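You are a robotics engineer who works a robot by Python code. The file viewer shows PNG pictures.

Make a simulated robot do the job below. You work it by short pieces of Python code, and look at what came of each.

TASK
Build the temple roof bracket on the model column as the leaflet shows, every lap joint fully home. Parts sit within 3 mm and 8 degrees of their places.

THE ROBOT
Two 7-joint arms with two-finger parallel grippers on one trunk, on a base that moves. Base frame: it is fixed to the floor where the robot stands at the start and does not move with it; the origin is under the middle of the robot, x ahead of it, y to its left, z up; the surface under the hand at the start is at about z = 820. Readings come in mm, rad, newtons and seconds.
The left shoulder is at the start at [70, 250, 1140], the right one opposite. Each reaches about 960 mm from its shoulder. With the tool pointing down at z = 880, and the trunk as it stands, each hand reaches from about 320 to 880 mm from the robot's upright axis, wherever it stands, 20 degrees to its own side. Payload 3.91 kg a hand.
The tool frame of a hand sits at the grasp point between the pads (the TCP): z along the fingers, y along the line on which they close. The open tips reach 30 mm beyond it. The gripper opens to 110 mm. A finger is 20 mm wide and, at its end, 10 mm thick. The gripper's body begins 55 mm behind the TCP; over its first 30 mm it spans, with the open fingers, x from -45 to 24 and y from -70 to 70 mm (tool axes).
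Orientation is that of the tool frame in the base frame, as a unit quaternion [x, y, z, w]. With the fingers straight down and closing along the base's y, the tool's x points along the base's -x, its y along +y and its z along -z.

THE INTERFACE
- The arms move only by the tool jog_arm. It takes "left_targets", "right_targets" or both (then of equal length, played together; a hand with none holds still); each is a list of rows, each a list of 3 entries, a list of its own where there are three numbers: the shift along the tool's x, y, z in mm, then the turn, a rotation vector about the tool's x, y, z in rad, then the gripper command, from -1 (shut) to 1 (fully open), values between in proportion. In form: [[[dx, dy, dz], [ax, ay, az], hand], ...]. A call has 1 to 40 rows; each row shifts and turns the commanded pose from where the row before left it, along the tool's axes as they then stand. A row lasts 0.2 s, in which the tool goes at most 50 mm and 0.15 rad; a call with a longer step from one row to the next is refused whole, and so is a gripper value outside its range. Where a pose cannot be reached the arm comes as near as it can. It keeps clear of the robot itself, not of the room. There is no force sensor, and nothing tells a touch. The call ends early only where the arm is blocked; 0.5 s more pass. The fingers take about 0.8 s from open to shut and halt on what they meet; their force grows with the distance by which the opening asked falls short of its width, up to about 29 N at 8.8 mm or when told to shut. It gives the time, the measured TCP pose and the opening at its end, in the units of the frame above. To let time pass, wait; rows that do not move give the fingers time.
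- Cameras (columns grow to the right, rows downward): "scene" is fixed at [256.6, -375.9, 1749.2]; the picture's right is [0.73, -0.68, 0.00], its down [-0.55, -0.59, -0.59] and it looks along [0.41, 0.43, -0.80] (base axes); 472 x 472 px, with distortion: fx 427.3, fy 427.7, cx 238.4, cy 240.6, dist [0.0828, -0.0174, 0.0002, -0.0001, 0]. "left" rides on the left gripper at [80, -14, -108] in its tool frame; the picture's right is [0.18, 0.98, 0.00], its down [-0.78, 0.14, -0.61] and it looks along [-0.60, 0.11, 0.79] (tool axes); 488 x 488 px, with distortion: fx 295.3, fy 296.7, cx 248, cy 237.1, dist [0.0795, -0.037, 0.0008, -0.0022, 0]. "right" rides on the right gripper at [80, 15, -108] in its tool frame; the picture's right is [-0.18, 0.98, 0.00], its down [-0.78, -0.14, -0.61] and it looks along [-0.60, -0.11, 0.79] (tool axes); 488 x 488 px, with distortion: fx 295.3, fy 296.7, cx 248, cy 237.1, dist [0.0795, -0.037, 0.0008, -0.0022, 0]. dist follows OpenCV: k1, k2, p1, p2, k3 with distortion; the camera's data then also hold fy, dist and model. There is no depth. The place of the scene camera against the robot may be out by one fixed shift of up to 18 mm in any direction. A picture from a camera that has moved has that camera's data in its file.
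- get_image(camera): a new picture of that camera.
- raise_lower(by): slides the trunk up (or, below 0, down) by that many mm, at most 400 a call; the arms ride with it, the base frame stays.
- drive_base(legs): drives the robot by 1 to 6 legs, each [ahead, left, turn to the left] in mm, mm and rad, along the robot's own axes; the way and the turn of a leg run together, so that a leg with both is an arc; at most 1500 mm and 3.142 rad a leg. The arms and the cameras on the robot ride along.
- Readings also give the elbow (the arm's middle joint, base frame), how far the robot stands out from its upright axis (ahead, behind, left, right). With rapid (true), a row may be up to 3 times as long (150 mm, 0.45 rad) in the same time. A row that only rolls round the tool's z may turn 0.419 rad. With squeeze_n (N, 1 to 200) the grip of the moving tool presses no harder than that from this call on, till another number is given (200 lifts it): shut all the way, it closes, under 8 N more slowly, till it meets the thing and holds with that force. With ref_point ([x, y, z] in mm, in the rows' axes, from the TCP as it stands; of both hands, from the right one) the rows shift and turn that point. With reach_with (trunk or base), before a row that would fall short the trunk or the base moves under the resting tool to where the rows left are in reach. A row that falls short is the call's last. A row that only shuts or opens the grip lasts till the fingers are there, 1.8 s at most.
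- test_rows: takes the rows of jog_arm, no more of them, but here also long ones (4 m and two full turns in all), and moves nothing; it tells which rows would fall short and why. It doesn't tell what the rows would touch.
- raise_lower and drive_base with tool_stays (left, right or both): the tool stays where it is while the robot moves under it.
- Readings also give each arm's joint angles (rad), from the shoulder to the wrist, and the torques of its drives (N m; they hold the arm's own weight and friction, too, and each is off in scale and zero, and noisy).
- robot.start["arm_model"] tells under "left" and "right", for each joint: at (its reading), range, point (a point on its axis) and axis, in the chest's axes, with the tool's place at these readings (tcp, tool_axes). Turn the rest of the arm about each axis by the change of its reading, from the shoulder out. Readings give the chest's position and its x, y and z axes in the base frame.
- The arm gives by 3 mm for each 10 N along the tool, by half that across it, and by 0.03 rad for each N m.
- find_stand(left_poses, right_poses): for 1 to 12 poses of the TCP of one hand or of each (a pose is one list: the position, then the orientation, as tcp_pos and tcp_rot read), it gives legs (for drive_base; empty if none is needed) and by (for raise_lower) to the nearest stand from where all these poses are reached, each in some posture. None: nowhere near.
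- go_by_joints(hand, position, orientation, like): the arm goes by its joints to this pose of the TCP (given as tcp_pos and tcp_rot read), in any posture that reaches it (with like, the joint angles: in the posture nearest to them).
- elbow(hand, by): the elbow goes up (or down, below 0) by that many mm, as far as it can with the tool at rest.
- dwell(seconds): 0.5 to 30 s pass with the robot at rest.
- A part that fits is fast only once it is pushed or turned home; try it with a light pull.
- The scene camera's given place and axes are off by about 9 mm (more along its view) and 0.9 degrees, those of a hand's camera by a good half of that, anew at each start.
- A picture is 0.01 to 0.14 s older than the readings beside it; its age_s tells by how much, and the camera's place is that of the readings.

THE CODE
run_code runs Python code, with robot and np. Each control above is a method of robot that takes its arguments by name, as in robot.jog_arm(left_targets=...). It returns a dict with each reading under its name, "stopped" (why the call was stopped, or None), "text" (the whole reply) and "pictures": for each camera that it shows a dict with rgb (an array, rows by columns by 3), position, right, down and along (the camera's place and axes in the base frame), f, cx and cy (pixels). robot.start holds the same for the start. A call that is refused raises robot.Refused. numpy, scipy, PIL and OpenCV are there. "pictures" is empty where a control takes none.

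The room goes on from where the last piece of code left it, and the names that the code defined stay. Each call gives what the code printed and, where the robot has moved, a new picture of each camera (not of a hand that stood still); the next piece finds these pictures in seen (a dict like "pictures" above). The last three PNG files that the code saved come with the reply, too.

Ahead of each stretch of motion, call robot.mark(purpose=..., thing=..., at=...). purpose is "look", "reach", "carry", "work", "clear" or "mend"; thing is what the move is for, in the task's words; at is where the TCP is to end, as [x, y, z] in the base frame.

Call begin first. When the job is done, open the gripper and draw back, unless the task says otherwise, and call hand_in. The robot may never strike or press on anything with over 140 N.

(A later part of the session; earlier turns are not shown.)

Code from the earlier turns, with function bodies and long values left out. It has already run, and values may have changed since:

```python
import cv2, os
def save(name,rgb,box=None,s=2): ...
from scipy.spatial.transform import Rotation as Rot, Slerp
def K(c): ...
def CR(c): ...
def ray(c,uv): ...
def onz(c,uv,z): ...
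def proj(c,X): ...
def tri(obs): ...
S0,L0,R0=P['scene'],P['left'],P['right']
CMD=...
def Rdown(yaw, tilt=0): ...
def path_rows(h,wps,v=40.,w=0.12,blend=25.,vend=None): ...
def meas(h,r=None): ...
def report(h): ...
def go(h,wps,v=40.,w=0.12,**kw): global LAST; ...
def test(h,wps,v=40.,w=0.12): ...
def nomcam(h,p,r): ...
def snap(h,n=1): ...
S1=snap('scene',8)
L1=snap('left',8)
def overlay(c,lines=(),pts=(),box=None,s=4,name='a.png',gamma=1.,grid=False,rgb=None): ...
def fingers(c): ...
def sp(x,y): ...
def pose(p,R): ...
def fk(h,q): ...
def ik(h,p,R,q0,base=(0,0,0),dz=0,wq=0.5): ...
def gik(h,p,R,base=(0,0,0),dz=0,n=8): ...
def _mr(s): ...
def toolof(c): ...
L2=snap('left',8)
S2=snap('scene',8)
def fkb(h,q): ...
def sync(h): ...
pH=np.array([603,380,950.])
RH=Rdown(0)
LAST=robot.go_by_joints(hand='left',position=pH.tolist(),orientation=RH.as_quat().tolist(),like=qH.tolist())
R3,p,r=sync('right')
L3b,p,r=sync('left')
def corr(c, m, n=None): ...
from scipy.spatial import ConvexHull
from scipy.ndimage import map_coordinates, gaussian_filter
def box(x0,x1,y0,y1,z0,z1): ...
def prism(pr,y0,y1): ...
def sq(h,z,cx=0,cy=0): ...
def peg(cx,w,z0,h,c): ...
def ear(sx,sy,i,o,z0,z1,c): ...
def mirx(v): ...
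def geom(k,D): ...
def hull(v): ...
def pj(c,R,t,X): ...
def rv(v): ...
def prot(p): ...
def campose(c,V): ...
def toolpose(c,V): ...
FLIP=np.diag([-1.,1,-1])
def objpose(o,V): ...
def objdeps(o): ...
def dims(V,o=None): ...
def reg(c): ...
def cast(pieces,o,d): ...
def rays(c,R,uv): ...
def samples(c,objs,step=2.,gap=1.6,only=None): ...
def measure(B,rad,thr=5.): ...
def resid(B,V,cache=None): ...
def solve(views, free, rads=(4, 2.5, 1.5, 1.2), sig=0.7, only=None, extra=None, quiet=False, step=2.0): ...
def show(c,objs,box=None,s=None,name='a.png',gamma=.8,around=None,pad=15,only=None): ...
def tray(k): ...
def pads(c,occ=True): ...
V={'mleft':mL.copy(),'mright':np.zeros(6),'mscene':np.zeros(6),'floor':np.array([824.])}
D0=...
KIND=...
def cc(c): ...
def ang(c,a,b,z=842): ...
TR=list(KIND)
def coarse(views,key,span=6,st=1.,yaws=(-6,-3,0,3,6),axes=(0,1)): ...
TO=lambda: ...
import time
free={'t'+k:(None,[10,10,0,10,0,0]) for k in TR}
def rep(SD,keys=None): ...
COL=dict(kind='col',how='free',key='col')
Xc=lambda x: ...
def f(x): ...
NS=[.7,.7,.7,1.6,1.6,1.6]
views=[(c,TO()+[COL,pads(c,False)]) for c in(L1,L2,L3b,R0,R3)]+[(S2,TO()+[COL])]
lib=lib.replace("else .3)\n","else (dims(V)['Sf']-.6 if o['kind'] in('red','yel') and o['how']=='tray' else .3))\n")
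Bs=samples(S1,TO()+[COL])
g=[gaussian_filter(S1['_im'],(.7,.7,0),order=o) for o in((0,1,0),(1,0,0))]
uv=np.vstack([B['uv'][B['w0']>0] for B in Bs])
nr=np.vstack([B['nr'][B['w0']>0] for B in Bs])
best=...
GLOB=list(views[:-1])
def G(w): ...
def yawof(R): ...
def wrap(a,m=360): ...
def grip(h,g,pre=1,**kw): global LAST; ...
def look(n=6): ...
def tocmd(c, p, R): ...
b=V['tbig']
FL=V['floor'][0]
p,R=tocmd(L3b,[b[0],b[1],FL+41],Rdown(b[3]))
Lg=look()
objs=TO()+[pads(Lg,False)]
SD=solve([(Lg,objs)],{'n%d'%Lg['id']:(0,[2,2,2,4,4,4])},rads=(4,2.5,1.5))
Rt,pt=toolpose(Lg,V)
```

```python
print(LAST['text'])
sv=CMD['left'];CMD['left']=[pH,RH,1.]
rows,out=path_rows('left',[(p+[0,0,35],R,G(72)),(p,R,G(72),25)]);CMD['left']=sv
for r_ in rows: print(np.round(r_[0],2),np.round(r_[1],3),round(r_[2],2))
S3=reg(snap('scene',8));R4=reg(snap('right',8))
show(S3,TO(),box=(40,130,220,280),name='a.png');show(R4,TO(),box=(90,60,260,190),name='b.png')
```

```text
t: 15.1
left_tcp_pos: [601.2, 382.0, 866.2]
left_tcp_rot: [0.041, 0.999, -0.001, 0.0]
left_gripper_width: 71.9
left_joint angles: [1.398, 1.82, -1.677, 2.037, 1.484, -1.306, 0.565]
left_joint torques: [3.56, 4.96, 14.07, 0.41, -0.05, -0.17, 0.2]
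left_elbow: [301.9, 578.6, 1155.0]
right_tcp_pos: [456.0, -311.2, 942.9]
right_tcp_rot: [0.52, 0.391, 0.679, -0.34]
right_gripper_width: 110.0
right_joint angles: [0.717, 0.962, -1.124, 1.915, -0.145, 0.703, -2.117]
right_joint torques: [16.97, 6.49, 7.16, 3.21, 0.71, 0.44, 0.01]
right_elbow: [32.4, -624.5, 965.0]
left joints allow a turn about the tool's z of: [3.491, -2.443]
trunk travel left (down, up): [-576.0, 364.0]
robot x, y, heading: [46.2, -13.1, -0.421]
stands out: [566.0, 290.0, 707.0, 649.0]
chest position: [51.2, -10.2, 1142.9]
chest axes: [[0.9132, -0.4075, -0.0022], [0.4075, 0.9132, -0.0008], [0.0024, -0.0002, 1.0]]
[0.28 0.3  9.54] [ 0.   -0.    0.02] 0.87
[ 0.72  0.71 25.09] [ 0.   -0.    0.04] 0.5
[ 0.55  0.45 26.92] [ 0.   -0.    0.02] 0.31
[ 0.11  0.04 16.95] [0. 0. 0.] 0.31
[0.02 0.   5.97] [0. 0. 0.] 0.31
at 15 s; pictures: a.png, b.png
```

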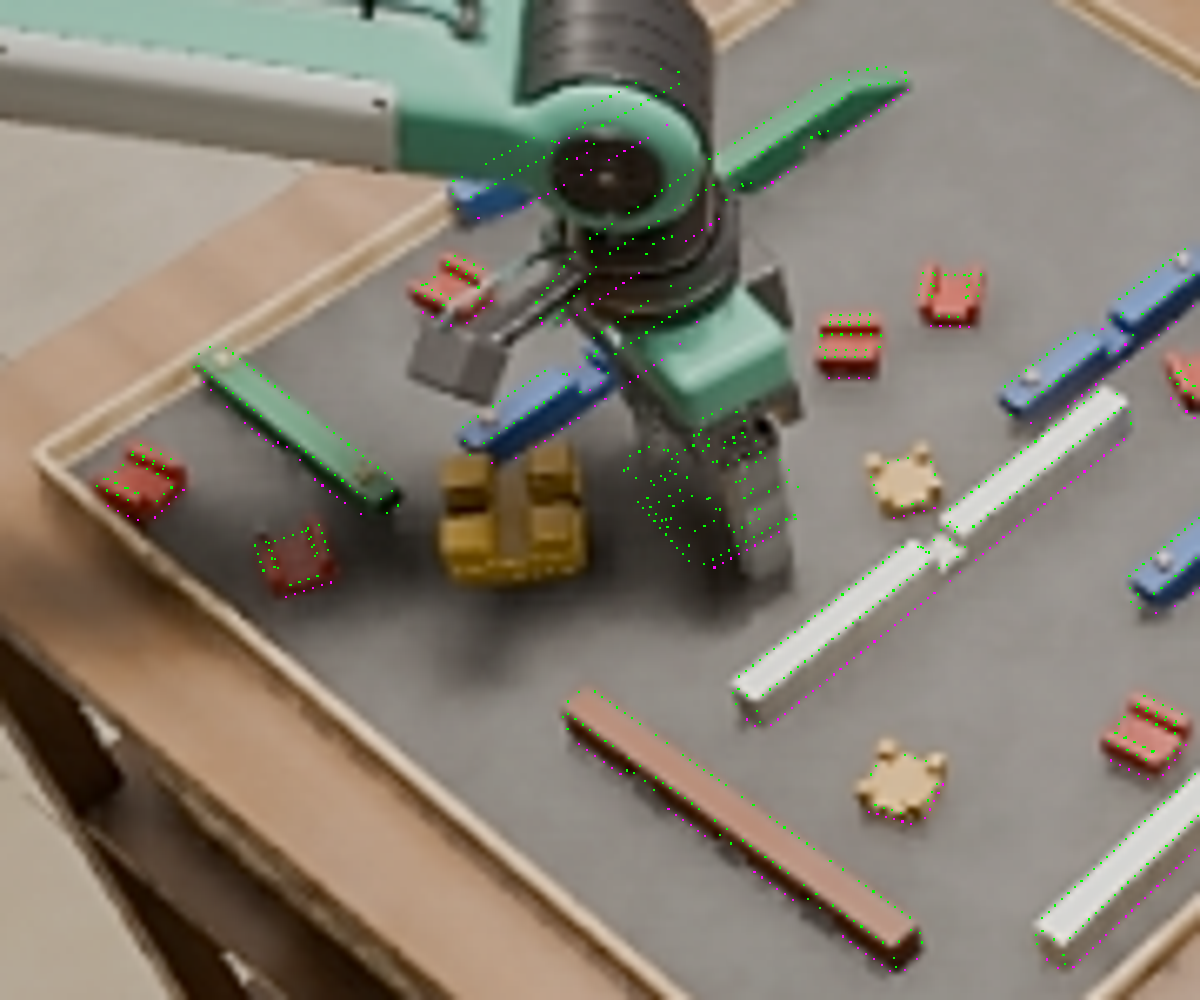

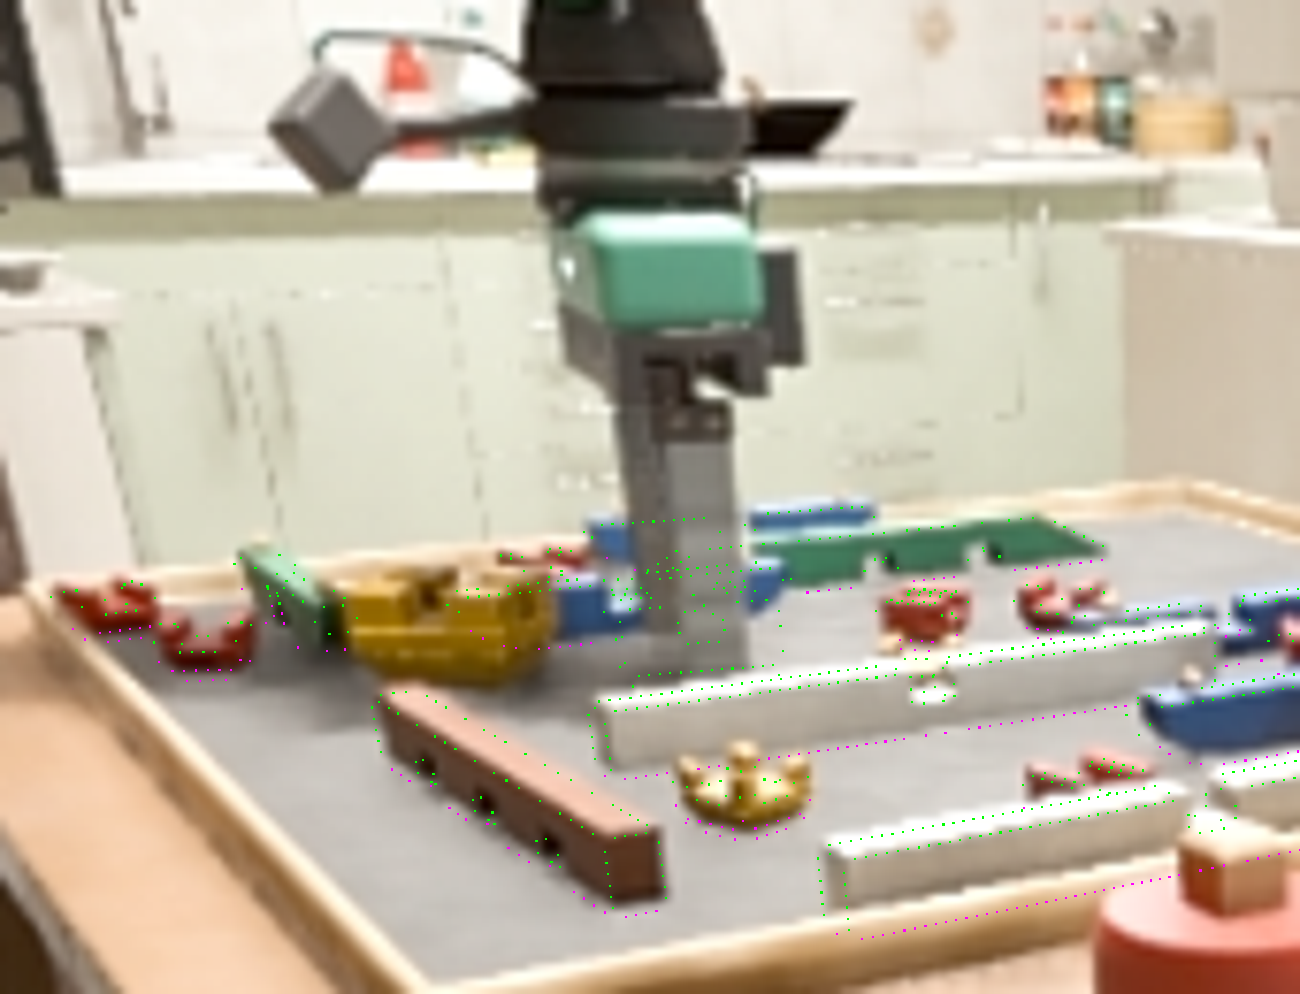

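```python
X=onz(cc(Lg),[(377,151.5),(281,55)],FL+33);print(X)
cen=onz(cc(S3),(40+512/6.667,130+505/6.667),FL+30);print(cen)
d=X[0]-X[1];V['tbig'][:2]=cen[:2];V['tbig'][3]=np.degrees(np.arctan2(d[1],d[0]))
vw=[(Lg,TO()+[pads(Lg)]),(S3,TO()),(R4,TO()+[COL])]
print(coarse(vw[:2],'tbig',span=8))
SD=solve(vw,{'tbig':(None,[5,5,0,5,0,0]),'n%d'%Lg['id']:(0,[2,2,2,3,3,3]),'n%d'%R4['id']:(0,NS),'dBb':(40,5),'dBt':(12,2)},rads=(3,2,1.5));rep(SD)
Rt,pt=toolpose(Lg,V);print('true',pt,'cmd',p)
def foot(k):
    o=tray(k);Ro,to=objpose(o,V);w=np.vstack(geom(o['kind'],dims(V)))@Ro.T+to;return w[ConvexHull(w[:,:2]).vertices,:2]
def polydist(A,B):
    def pd(P_,Q):
        a=Q;b=np.roll(Q,-1,0);e=b-a;t=np.clip(((P_[:,None]-a)*e).sum(-1)/(e*e).sum(-1),0,1);return np.linalg.norm(P_[:,None]-(a+t[...,None]*e),axis=-1).min()
    if cv2.intersectConvexConvex(A.astype(np.float32),B.astype(np.float32))[0]>0: return -1.
    return min(pd(A,B),pd(B,A))
def clearance(k,xy,yaw,w,th=11):
    out=[]
    for s in(-1,1):
        F=np.array([[-11,s*w/2],[11,s*w/2],[11,s*(w/2+th)],[-11,s*(w/2+th)]])@rv([0,0,np.radians(yaw)])[:2,:2].T+xy
        out.append(min((round(polydist(F,foot(j)),1),j) for j in TR if j!=k))
    return out
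b=V['tbig']
for y in(b[3],b[3]-90): print(y,clearance('big',b[:2],y,72))
print([(j,round(polydist(foot('big'),foot(j)),1)) for j in('blueB','green','r2')])
show(Lg,vw[0][1],name='a.png');show(R4,vw[2][1],box=(90,100,260,200),name='b.png')
```

```text
[[567.3  432.92 858.69]
 [537.55 387.76 858.69]]
[531.71 420.11 855.69]
[0. 5. 0. 0. 0. 0.]
left 11  tblueB:260/267,0.40 tbeak:34/41,0.32 twhiteA:184/185,0.13 tbig:573/621,0.51
scene 12  tblueA:27/34,0.88 tblueB:34/34,0.57 tblueC:34/34,0.16 tblueL:57/57,0.29 tbeak:48/57,0.73 tgreen:35/35,0.18 tbrown:61/61,0.29 twhiteA:75/75,0.17 twhiteB:78/78,0.22 twhiteC:64/65,0.23 ty1:6/6,0.16 ty2:6/6,0.17 tbig:68/70,0.59 tr1:23/23,0.69 tr2:16/16,0.55 tr3:20/20,0.54 tr4:20/20,0.56 tr5:14/14,0.71 tr6:22/23,0.67 tr7:30/30,0.68 tr8:29/30,0.57
right 13  tblueA:17/20,0.40 tblueB:16/24,0.65 tblueC:35/36,0.60 tblueL:62/64,0.74 tbeak:32/36,0.48 tgreen:20/22,0.75 tbrown:51/54,0.48 twhiteA:91/92,0.53 twhiteB:101/104,0.50 twhiteC:52/54,0.56 ty1:3/3,0.61 ty2:17/18,0.73 tbig:68/69,0.42 tr1:11/12,0.63 tr2:10/12,0.68 tr3:8/8,0.43 tr4:20/20,0.47 tr5:10/10,0.79 tr6:13/14,0.76 tr7:14/14,0.27 tr8:19/19,0.67 col:230/237,0.33
Bb=37.89(3.05) Bt=12.30(0.31)
tbig [531.77 425.11   0.    57.49   0.     0.  ] [0.05 0.07 0.   0.06 0.   0.  ]
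n11 [-0.37 -2.36 -0.32  0.08 -1.   -1.18] [0.04 0.08 0.04 0.83 0.91 0.36]
n13 [-0.92 -0.12 -1.39  0.34  0.29  0.1 ] [0.22 0.3  0.28 0.47 0.83 0.43]
true [600.62 381.21 866.77] cmd [601.53 381.53 865.52]
57.486556100359664 [(np.float64(55.2), 'blueB'), (np.float64(10.7), 'green')]
-32.513443899640336 [(np.float64(50.3), 'brown'), (-1.0, 'blueB')]
[('blueB', np.float64(15.1)), ('green', np.float64(19.7)), ('r2', np.float64(47.6))]
at 15 s; pictures: a.png, b.png
```

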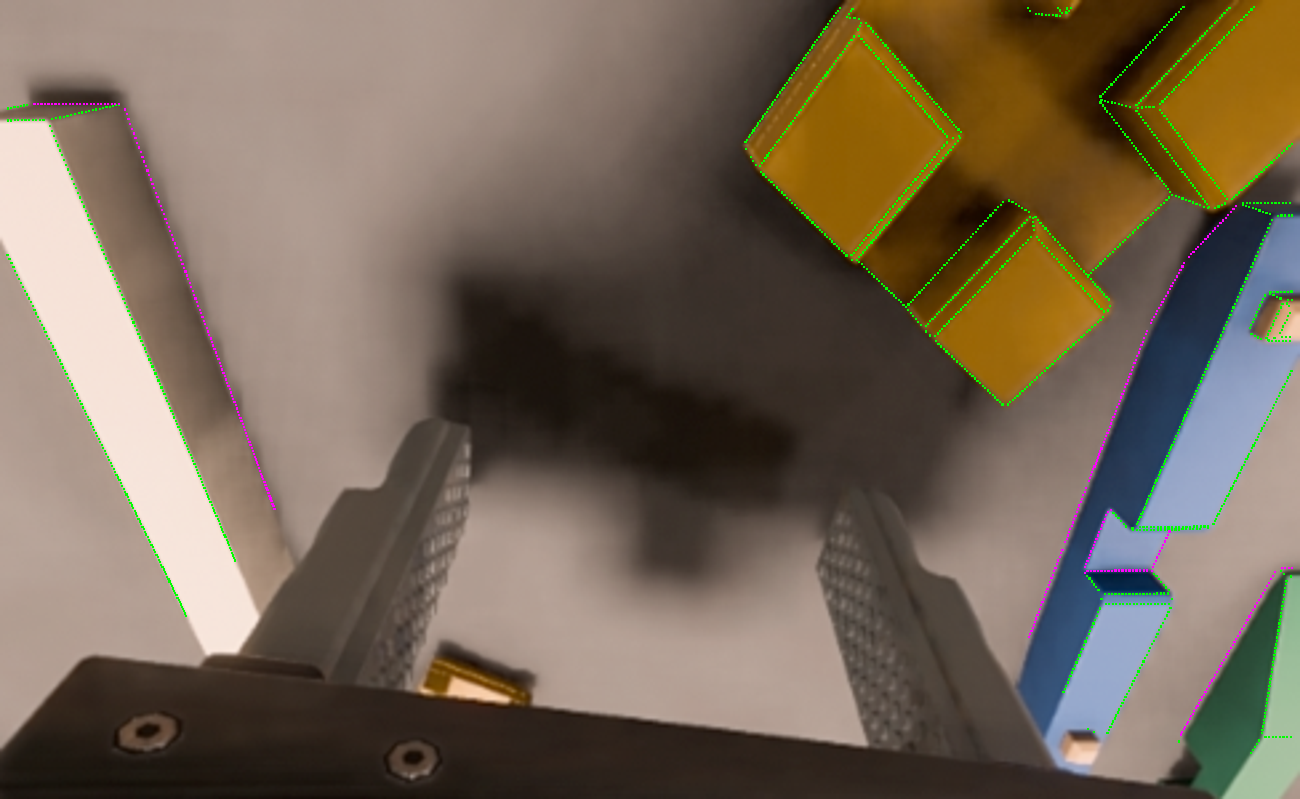

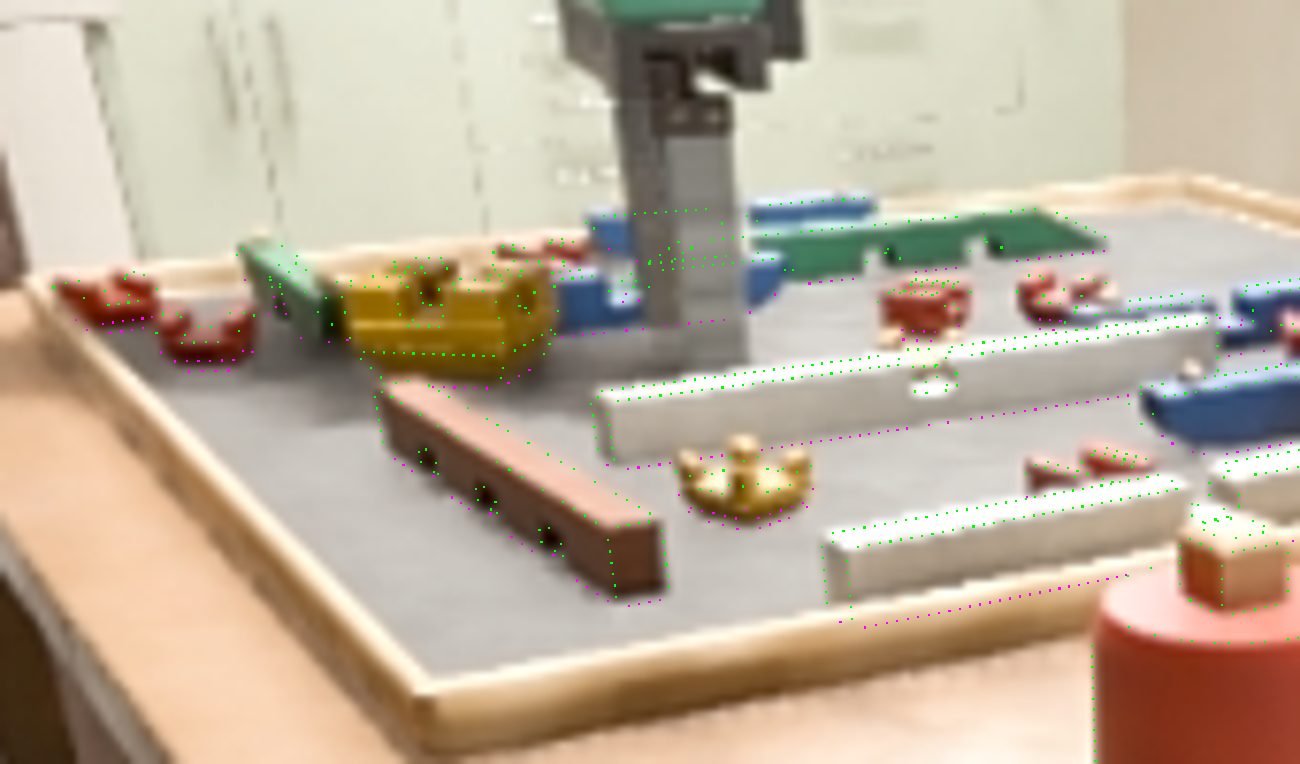

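```python
BIAS=np.array([-.5,0,1.2])
def look(n=6):
    c=reg(snap('left',n));c['cmd']=(CMD['left'][0].copy(),CMD['left'][1])
    Rt,pt=toolpose(c,V);c['n0']=np.r_[.25*(c['tcp']-pt)+.55*(c['cmd'][0]+BIAS-pt),0,0,0];V['n%d'%c['id']]=c['n0'].copy();return c
def nk(c): return 'n%d'%c['id']
def terr(c):
    Rt,pt=toolpose(c,V);print('true',pt,'true-cmd',pt-c['cmd'][0],np.degrees((Rot.from_matrix(Rt)*c['cmd'][1].inv()).as_rotvec()))
b=V['tbig'];p,R=tocmd(Lg,[b[0],b[1],FL+78],Rdown(b[3]))
robot.mark(purpose='mend',thing='big block (it lies at a new place)',at=p.tolist())
p0=CMD['left'][0]
go('left',[(p0+[0,0,48],None,None,25),(p+[0,0,8],R,G(74)),(p,R,G(74),15)],w=.14)
Lh=look();objs=TO()+[pads(Lh,False)]
SD=solve([(Lh,objs)],{nk(Lh):(Lh['n0'],[1,1,1,3,3,3]),'tbig':(None,[5,5,0,5,0,0])},rads=(4,2.5,1.5));rep(SD);terr(Lh);print(LAST['left_joint angles'])
show(Lh,objs)
```

```text
left t 18.1 pos [531.7 423.8 902.6] err [-0.99 -1.63  0.15] roterr(deg) [-0.09  0.36 -0.09] w 74.0 stopped None
left 14  tblueB:94/95,0.30 tgreen:8/10,0.70 tbig:470/514,0.38 tr1:97/102,0.45 tr2:153/158,0.36 tr4:15/15,0.32 pads:183/194,0.38

n14 [ 0.08 -1.58 -0.04 -0.42  1.69 -0.27] [0.17 0.15 0.14 1.55 1.43 0.85]
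tbig [531.73 425.31   0.    57.49   0.     0.  ] [0.12 0.1  0.   0.1  0.   0.  ]
true [532.08 424.82 902.9 ] true-cmd [-0.61 -0.62  0.46] [-0.1   0.32 -0.09]
[1.435, 2.063, -1.637, 2.164, 1.52, -1.379, 1.52]
at 18 s; pictures: scene, left, a.png
```

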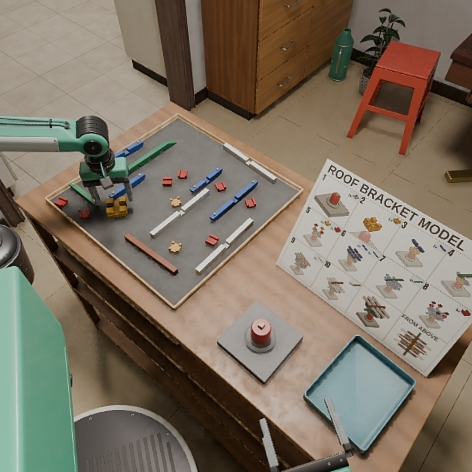

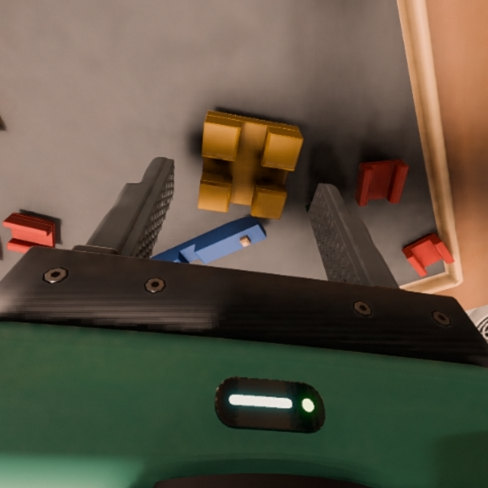

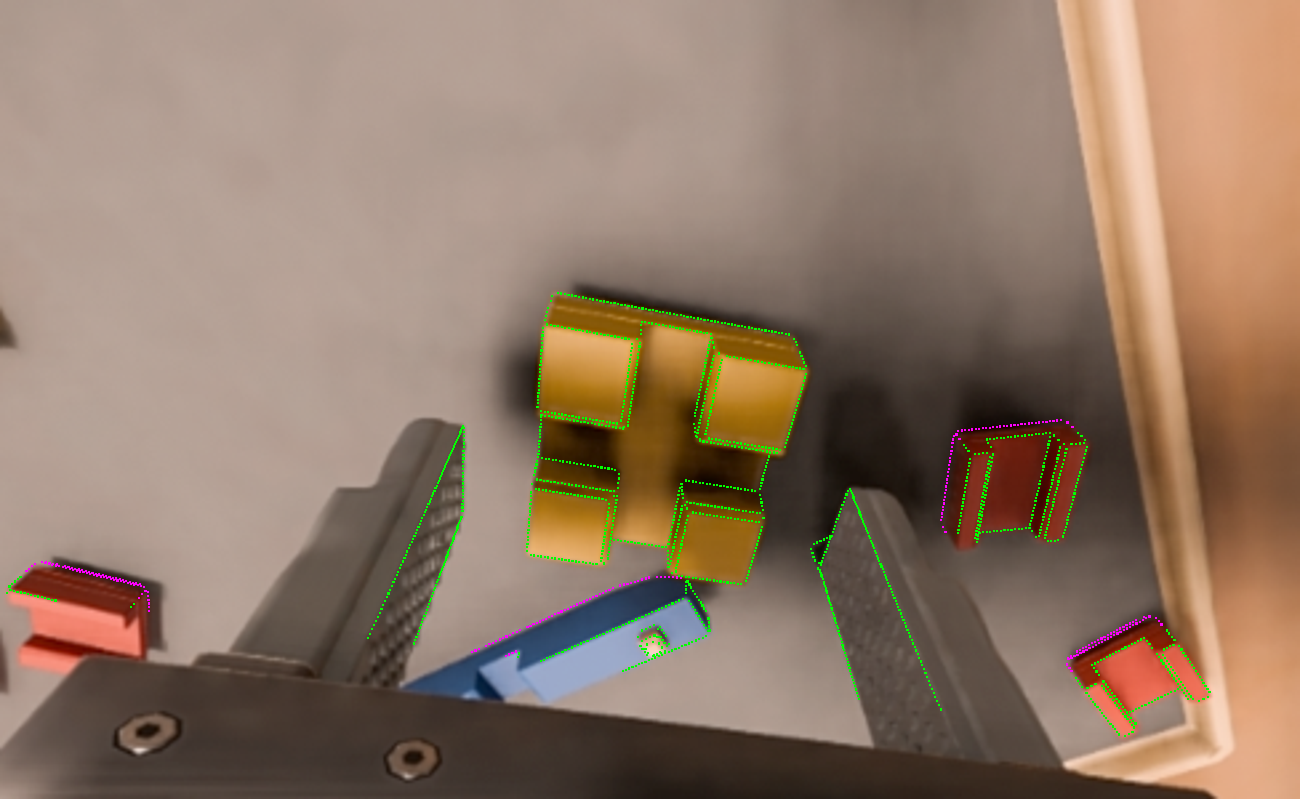

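```python
b=V['tbig'];p,R=tocmd(Lh,[b[0],b[1],FL+41],Rdown(b[3]))
robot.mark(purpose='reach',thing='big block',at=p.tolist())
go('left',[(p,R,G(74),13)])
Lg2=look();objs=TO()+[pads(Lg2,False)]
SD=solve([(Lg2,objs)],{nk(Lg2):(Lg2['n0'],[1,1,1,3,3,3])},rads=(4,2.5,1.5));rep(SD);terr(Lg2)
show(Lg2,objs)
```

```text
left t 19.6 pos [531.1 427.4 866.2] err [-1.24  1.47 -0.03] roterr(deg) [0.11 0.17 0.16] w 74.0 stopped None
left 15  tblueB:2/2,0.29 tgreen:12/12,0.44 tbig:564/617,0.40 tr1:24/24,0.33 tr2:168/177,0.42 pads:181/194,0.47

n15 [ 0.77 -1.54  0.44 -1.03  2.53 -1.27] [0.04 0.05 0.11 1.44 1.29 0.72]
true [531.54 425.81 866.85] true-cmd [-0.8  -0.12  0.62] [0.1  0.32 0.04]
at 20 s; pictures: scene, left, a.png
```

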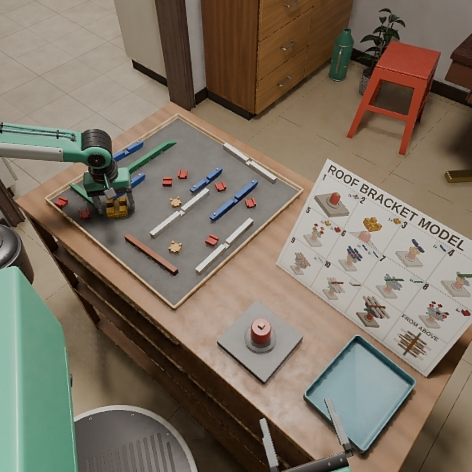

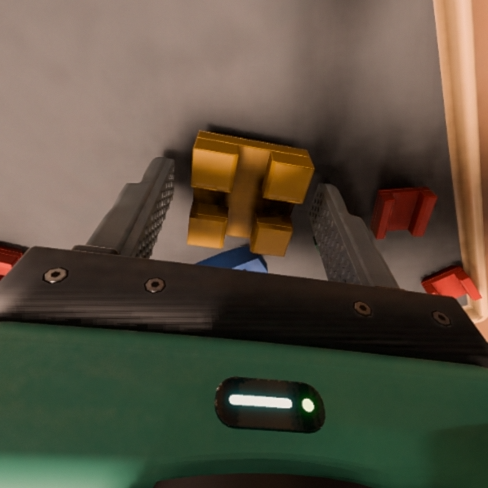

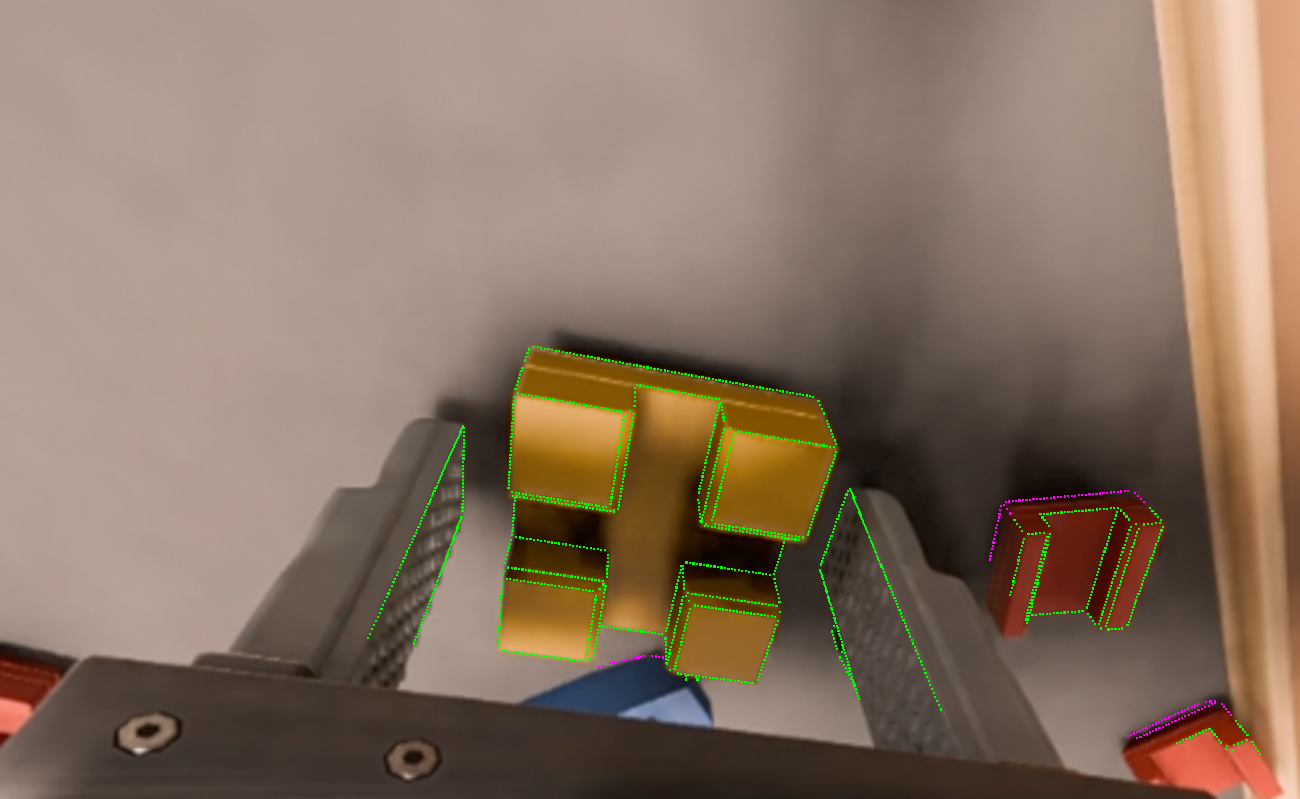

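```python
w=grip('left',-1)
assert 47<w<54
cz=V['col'];p,R=tocmd(Lg2,[cz[0],cz[1],cz[2]+41+22],Rdown(cz[3]))
robot.mark(purpose='carry',thing='big block',at=p.tolist())
p0=CMD['left'][0]
go('left',[(p0+[0,0,50],None,None,25),([570,150,985],Rdown(28)),(p+[0,0,22],R),(p,R,None,15)],v=48,w=.14)
Lp=look();Rp=reg(snap('right',8))
def held(k,c): return dict(kind=KIND[k],how='held',key='h'+k,cam=c)
V['hbig']=np.array([0,0,-41.,0,0,0])
oL=[held('big',Lp),COL,pads(Lp,False)];oR=[held('big',Lp),COL,pads(Lp)]
show(Lp,oL,name='a.png');show(Rp,oR,box=(150,60,350,290),name='b.png')
```

```text
left t 20.6 pos [531.2 427.  866.1] err [-1.14  1.07 -0.13] roterr(deg) [-0.19  0.01  0.06] w 51.5 stopped None
left t 25.1 pos [ 556.1 -117.4  962.9] err [ 1.35 -0.17  0.44] roterr(deg) [ 0.1   0.21 -0.03] w 51.5 stopped None
at 25 s; pictures: scene, left, a.png, b.png
```

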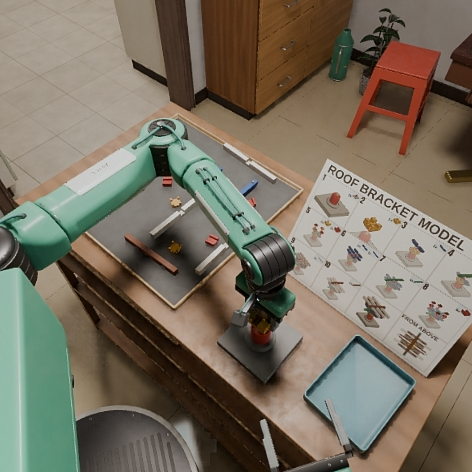

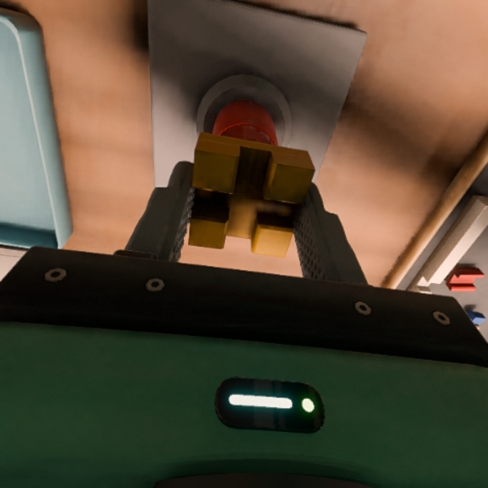

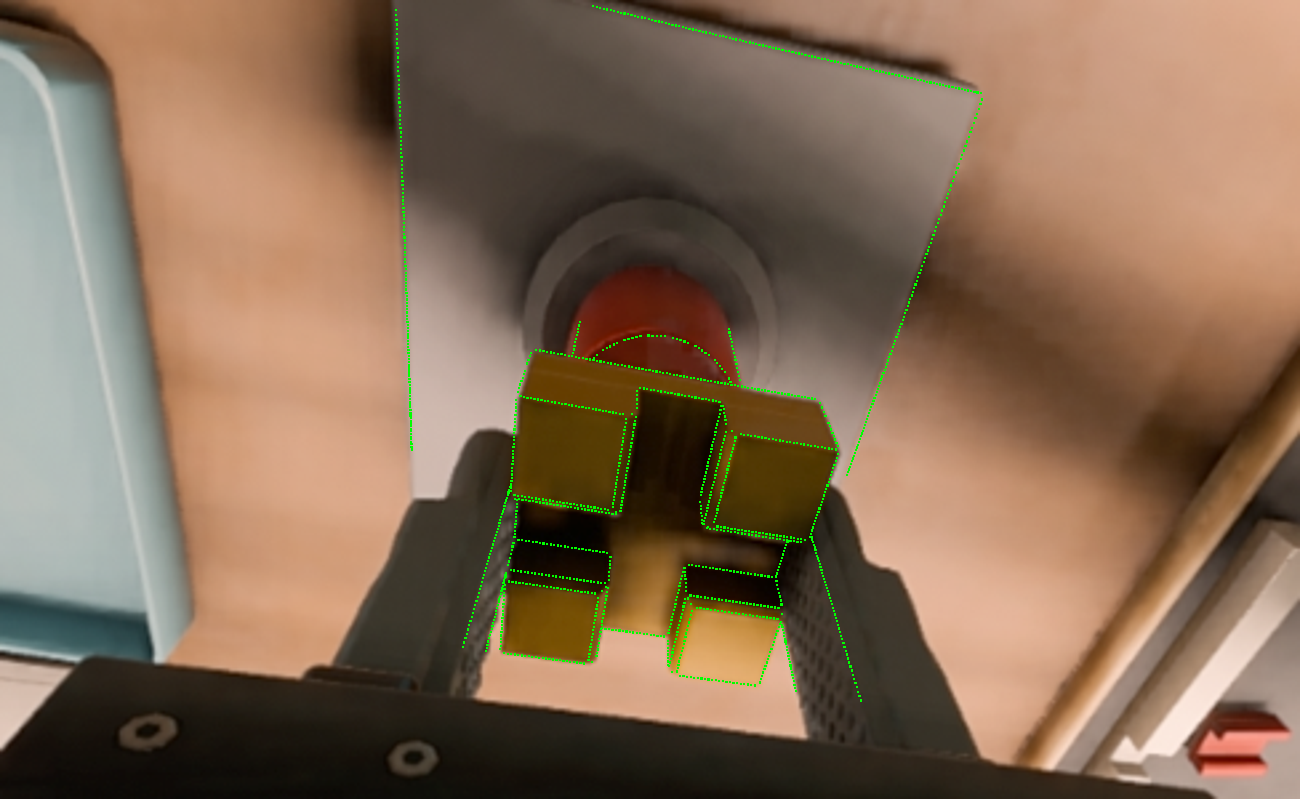

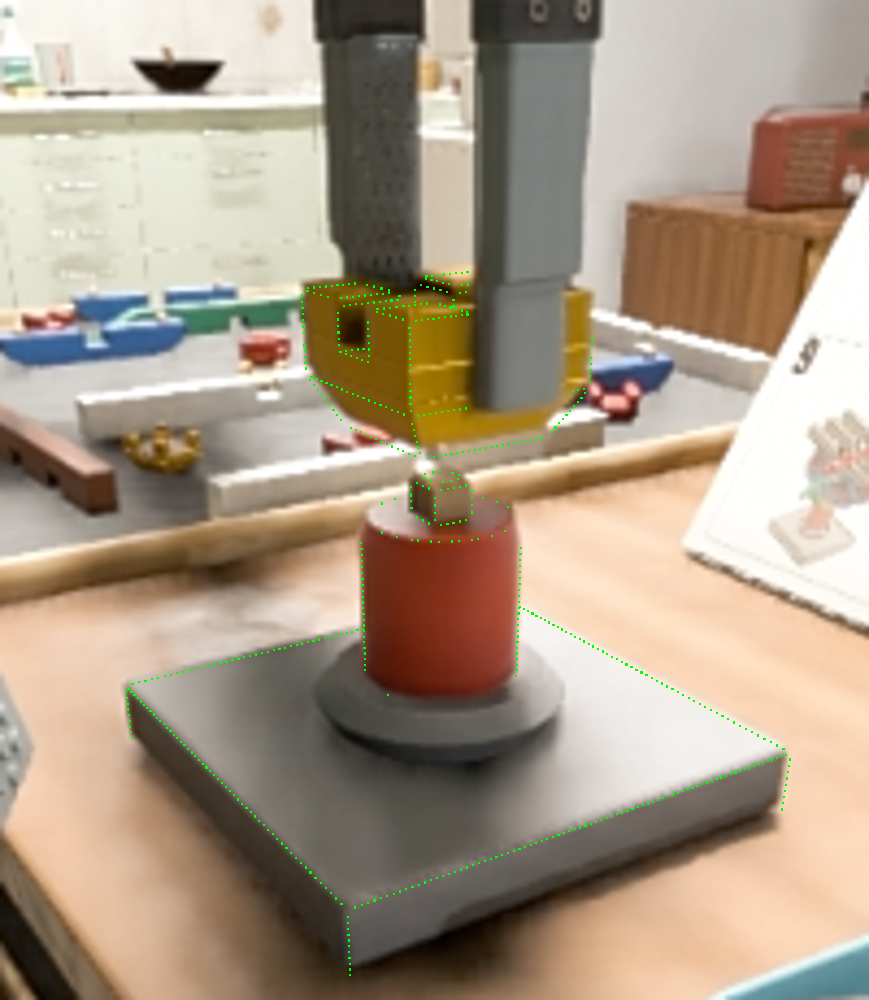

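```python
lib=lib.replace("box(-h,h,-h,h,z-20,z),cy(35,z,z+15)]","np.array(sq(h,z-20)+sq(h,z-D['Pc'])+sq(h-D['Pc'],z),float),np.vstack([cy(D['Q1'],z,z+D['Qh1']),cy(D['Q2'],z,z+D['Qh2'])[1::2]])]")
lib=lib.replace("(pi==3 or (pi==1","((pi==3 and min(v[a,2],v[b,2])<v[:,2].min()+1) or (pi==1").replace("max(v[a,2],v[b,2])<v[:,2].max()-1","min(v[a,2],v[b,2])<v[:,2].max()-5").replace("'Cp Cph Cpc Cr Ct Ch Pw'","'Cp Cph Cpc Cr Ct Ch Pw Pc Q1 Q2 Qh1 Qh2'").replace("np.arange(24)*np.pi/12","np.arange(32)*np.pi/16")
exec(lib)
for k,v in dict(Pc=1.5,Q1=35.5,Q2=28,Qh1=7,Qh2=15).items(): V['d'+k]=np.array([float(v)]);D0[k]=v;free['d'+k]=(v,2)
V['dPw'][0]=140
V['tbig0']=np.array([601.19,381.75,0,-4.55,0,0])
for c,objs in GLOB+[views[-1]]:
    for o in objs:
        if o.get('key')=='tbig': o['key']='tbig0'
free['tbig0']=(None,[10,10,0,10,0,0]);free['dBb']=(38,3);free['dBc']=(1.5,.5)
GL=GLOB+[views[-1],(Lg,TO()+[pads(Lg,False)]),(Lh,TO()+[pads(Lh,False)]),(Lg2,TO()+[pads(Lg2,False)]),(Lp,oL),(Rp,oR+[tray(k) for k in TR if k!='big'])]
Lg['n0']=np.r_[.25*(Lg['tcp']-toolof(Lg)[0])+.55*(Lg['cmd'][0]+BIAS-toolof(Lg)[0]),0,0,0]
for c in(Lg,Lh,Lg2,Lp): free[nk(c)]=(c['n0'],[.8,.8,.8,1.6,1.6,1.6])
for c in(L1,L2,L3b,R0,R3,Rp): free[nk(c)]=(0,[1,1,1,1.6,1.6,1.6])
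free['hbig']=([0,0,-41,0,0,0],[2,.3,2,.3,.3,1])
t0=time.time();SD=solve(GL,free,rads=(2.5,1.5,1.2),quiet=True);rep(SD,'mfnch');print(time.time()-t0)
for c in(Lg,Lh,Lg2,Lp): terr(c)
def rel(o,ref):
    Ro,to=objpose(o,V);Rr,tr_=objpose(ref,V);d=Rr.T@(to-tr_);return d,np.degrees(Rot.from_matrix(Rr.T@Ro).as_rotvec())
print(rel(held('big',Lp),COL))
show(Lp,oL,name='a.png',box=(130,0,380,270));show(Rp,oR,box=(170,100,340,290),name='b.png')
```

```text
W=14.09(0.03) H=20.00(0.01) N=15.22(0.15) hn=10.10(0.31) Lwhite=215.75(0.39) Lblue=123.48(0.29) LblueL=195.14(1.28) Lgreen=123.76(0.61) Lbrown=180.27(0.50) Lbeak=221.12(1.49) a=47.86(0.13) aL=84.21(1.08) ag=47.98(0.53) pw=5.92(0.11) ph=4.96(0.17) kb=76.77(0.85) kh=3.15(0.45) Bw=52.16(0.09) Bt=12.38(0.20) Bf=20.99(0.19) Bs=14.63(0.04) Bh=33.09(0.17) Sw=26.09(0.07) Sf=10.02(0.17) Ss=14.85(0.12) Sh=16.83(0.17) he=11.35(0.37) Fo=0.60(0.07) Fx=19.40(0.05) Fz=29.65(0.27) Cp=11.71(0.30) Cph=10.75(0.35) Cr=21.77(0.16) Ct=19.98(0.14) Ch=59.51(0.21) Pw=139.24(0.19) Pc=0.00(0.04) Q1=35.84(0.11) Q2=29.97(0.11) Qh1=8.87(0.18) Qh2=15.60(0.22) Bb=36.20(1.02) Bc=1.56(0.03)
mleft [ 0.62  4.8   0.01 -5.39  3.9   8.35] [0.13 0.22 0.3  0.91 0.77 0.6 ]
mscene [-4.14  9.31 -4.35  3.06 -4.72 -5.25] [2.32 2.99 1.84 2.56 2.11 1.31]
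floor [825.51] [0.44]
n3 [-0.18 -0.27  0.29 -1.19  0.72  0.52] [0.45 0.47 0.47 0.99 1.33 0.79]
n4 [ 0.56 -0.26  1.85 -2.36  0.11  2.64] [0.4  0.44 0.39 1.11 1.24 0.75]
n9 [0.88 1.06 0.76 1.11 0.76 0.61] [0.34 0.38 0.33 1.05 1.19 0.77]
n10 [-1.01  0.4  -0.04 -2.71  0.14 -0.6 ] [0.45 0.51 0.44 1.12 1.27 1.09]
n8 [-1.05 -0.07 -1.56 -2.04 -1.31  1.07] [0.46 0.62 0.51 0.92 1.06 0.89]
mright [-2.01 -1.79  3.61  1.43 -2.01  1.55] [0.14 0.22 0.29 0.9  0.84 0.73]
col [ 553.61 -118.07  900.21    5.68    0.      0.  ] [0.37 0.41 0.45 0.06 0.   0.  ]
n11 [-0.26 -1.94 -0.48 -0.08 -0.07 -0.8 ] [0.33 0.37 0.33 1.   1.11 0.78]
n14 [ 0.08 -1.27  0.03  0.2   0.77  0.59] [0.34 0.36 0.34 1.22 1.13 0.85]
n15 [ 0.81 -1.25  0.41 -0.2   1.28 -0.39] [0.34 0.36 0.34 1.25 1.21 0.98]
n16 [-0.09 -1.57  0.75 -0.09 -1.15 -1.92] [0.37 0.43 0.36 1.29 1.32 1.22]
n17 [ 0.56  0.23 -1.64  0.69  0.17 -0.65] [0.46 0.62 0.51 0.93 1.05 0.9 ]
hbig [  0.33   0.17 -41.38  -0.26  -0.09   0.21] [0.19 0.1  0.37 0.09 0.16 0.18]
14.9857656955719
true [600.73 381.63 866.61] true-cmd [-0.8   0.09  1.09] [0.01 0.22 0.28]
true [532.08 425.12 902.98] true-cmd [-0.61 -0.31  0.53] [-0.06  0.27 -0.04]
true [531.58 426.09 866.82] true-cmd [-0.76  0.16  0.59] [0.14 0.25 0.09]
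true [ 555.31 -116.53  964.03] true-cmd [0.56 0.7  1.57] [ 0.    0.1  -0.18]
(array([ 2.32,  1.46, 22.44]), array([-0.2 ,  0.  , -0.48]))
at 25 s; pictures: a.png, b.png
```

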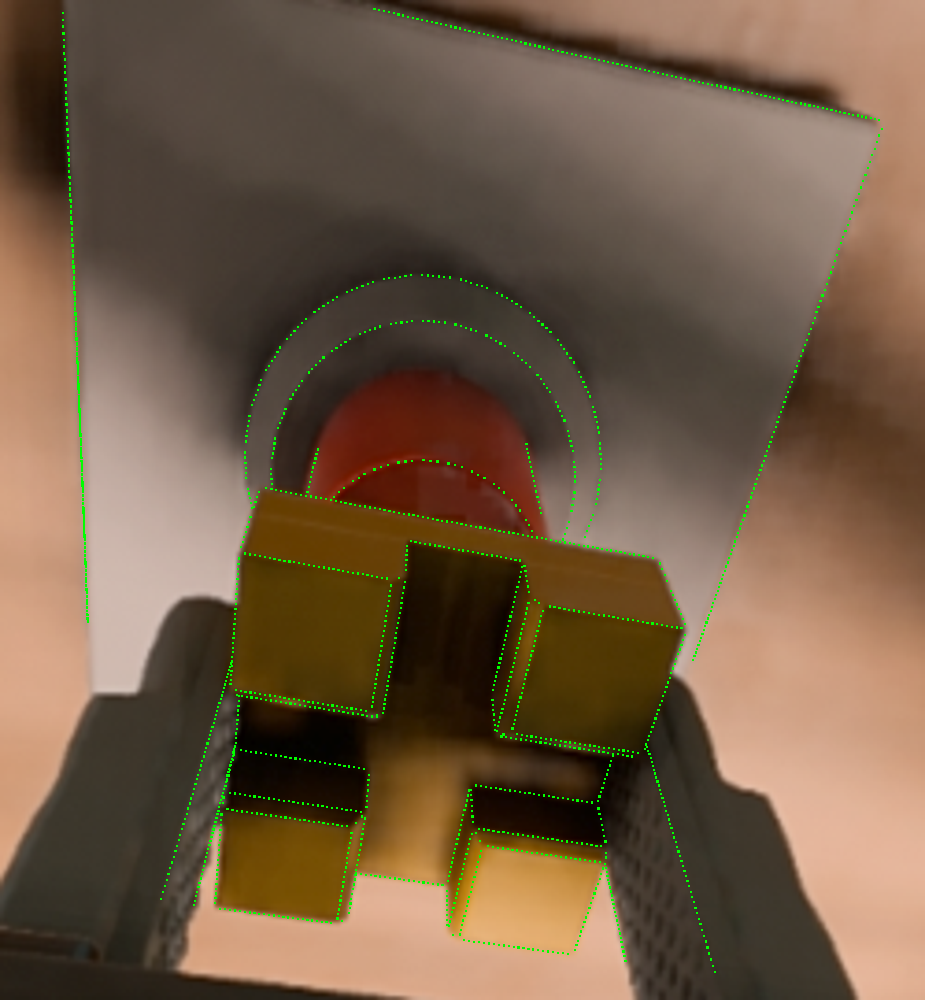

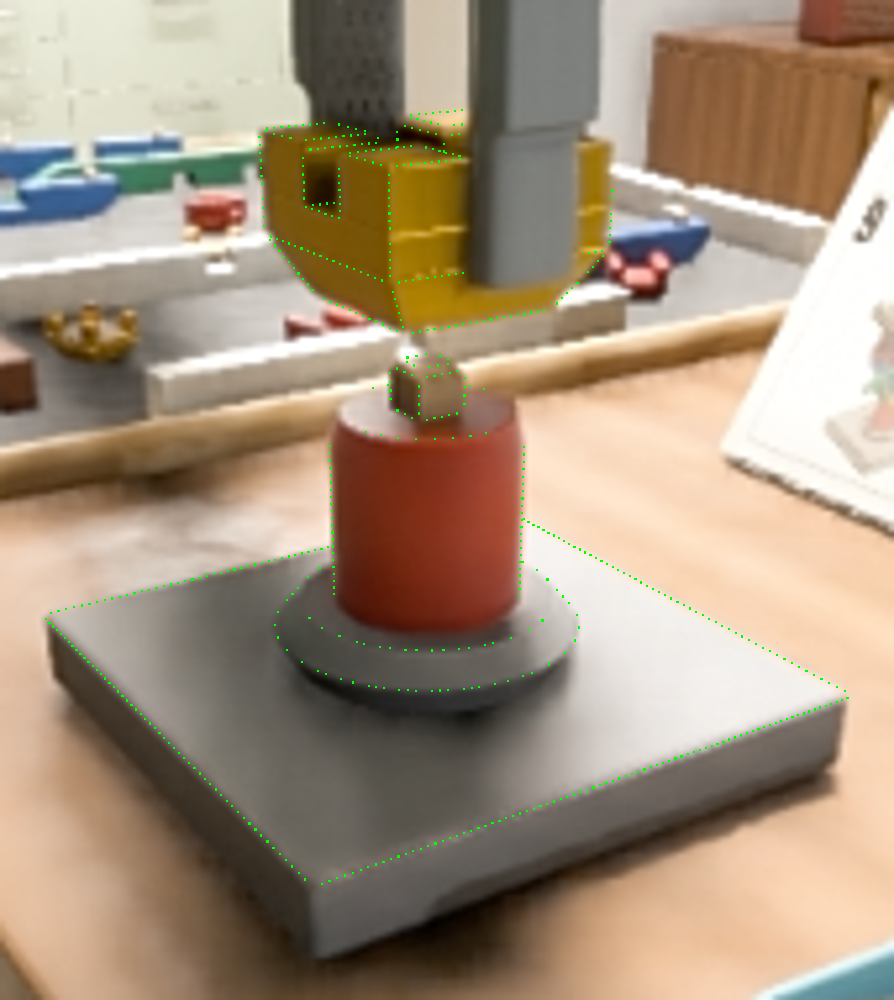

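```python
V['dPc'][0]=.2;free.pop('dPc',None)
def mframe(): return objpose(COL,V)
def target(c,k,xyz,yaw,level=True):
    # command that puts held part k at xyz, yaw (model frame)
    Rm,tm=mframe();Rd=Rm@rv([0,0,np.radians(yaw)]);td=tm+Rm@np.array(xyz,float)
    h=V['h'+k].copy()
    if not level: h[4:]=0
    U=Rd@prot(h).T;return tocmd(c,td-U@h[:3],Rot.from_matrix(U@FLIP))
PLACED=[]
def placed(k): return dict(kind=KIND[k],how='free',key='p'+k)
def fitheld(k,hs=(1.5,.3,1.5,.5,.3,1.),rads=(3,2,1.3),quiet=False,show_=True,freeplaced=()):
    cl=look();cr=reg(snap('right',8));V[nk(cr)]=NR[0].copy()
    st=[COL]+[placed(j) for j in PLACED]
    vl=(cl,[held(k,cl)]+st+[pads(cl)]);vr=(cr,[held(k,cl)]+st+[pads(cl)])
    fr={nk(cl):(cl['n0'],[1.2,1.2,1.2,2,2,2]),nk(cr):(None,[.7,.7,.7,1,1,1]),'h'+k:(None,hs)}
    for j in freeplaced: fr['p'+j]=(None,[.4,.4,.4,.5,.3,.3])
    SD=solve([vl,vr],fr,rads=rads,quiet=quiet);NR[0]=V[nk(cr)].copy()
    d,a=rel(held(k,cl),COL);print('in hand',V['h'+k],'| on model',d,a);terr(cl)
    VIEWS.append((vl,vr))
    if show_:
        show(cl,vl[1],name='a.png',around=['h'+k],pad=45);show(cr,vr[1],name='b.png',around=['h'+k],pad=35)
    return cl,cr,d,a
NR=[V[nk(Rp)].copy()];VIEWS=[]
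p,R=target(Lp,'big',[0,0,13],0)
robot.mark(purpose='carry',thing='big block',at=p.tolist())
go('left',[(p,R,None,6)])
cl,cr,d,a=fitheld('big',hs=(.2,.1,.2,.1,.1,.2))
```

```text
left t 26.2 pos [ 552.  -117.7  953.8] err [-0.6   1.36  0.78] roterr(deg) [-0.09  0.07 -0.05] w 51.5 stopped None
left 18  hbig:536/616,0.28 col:580/614,0.41
right 19  hbig:144/158,0.47 col:360/372,0.27
in hand [  0.31   0.17 -41.36  -0.27  -0.08   0.23] | on model [-0.82  0.3  12.44] [-0.12  0.02  0.07]
true [ 552.32 -118.05  954.  ] true-cmd [-0.29  1.01  0.98] [-0.11  0.08 -0.1 ]
at 26 s; pictures: scene, left, a.png, b.png
```

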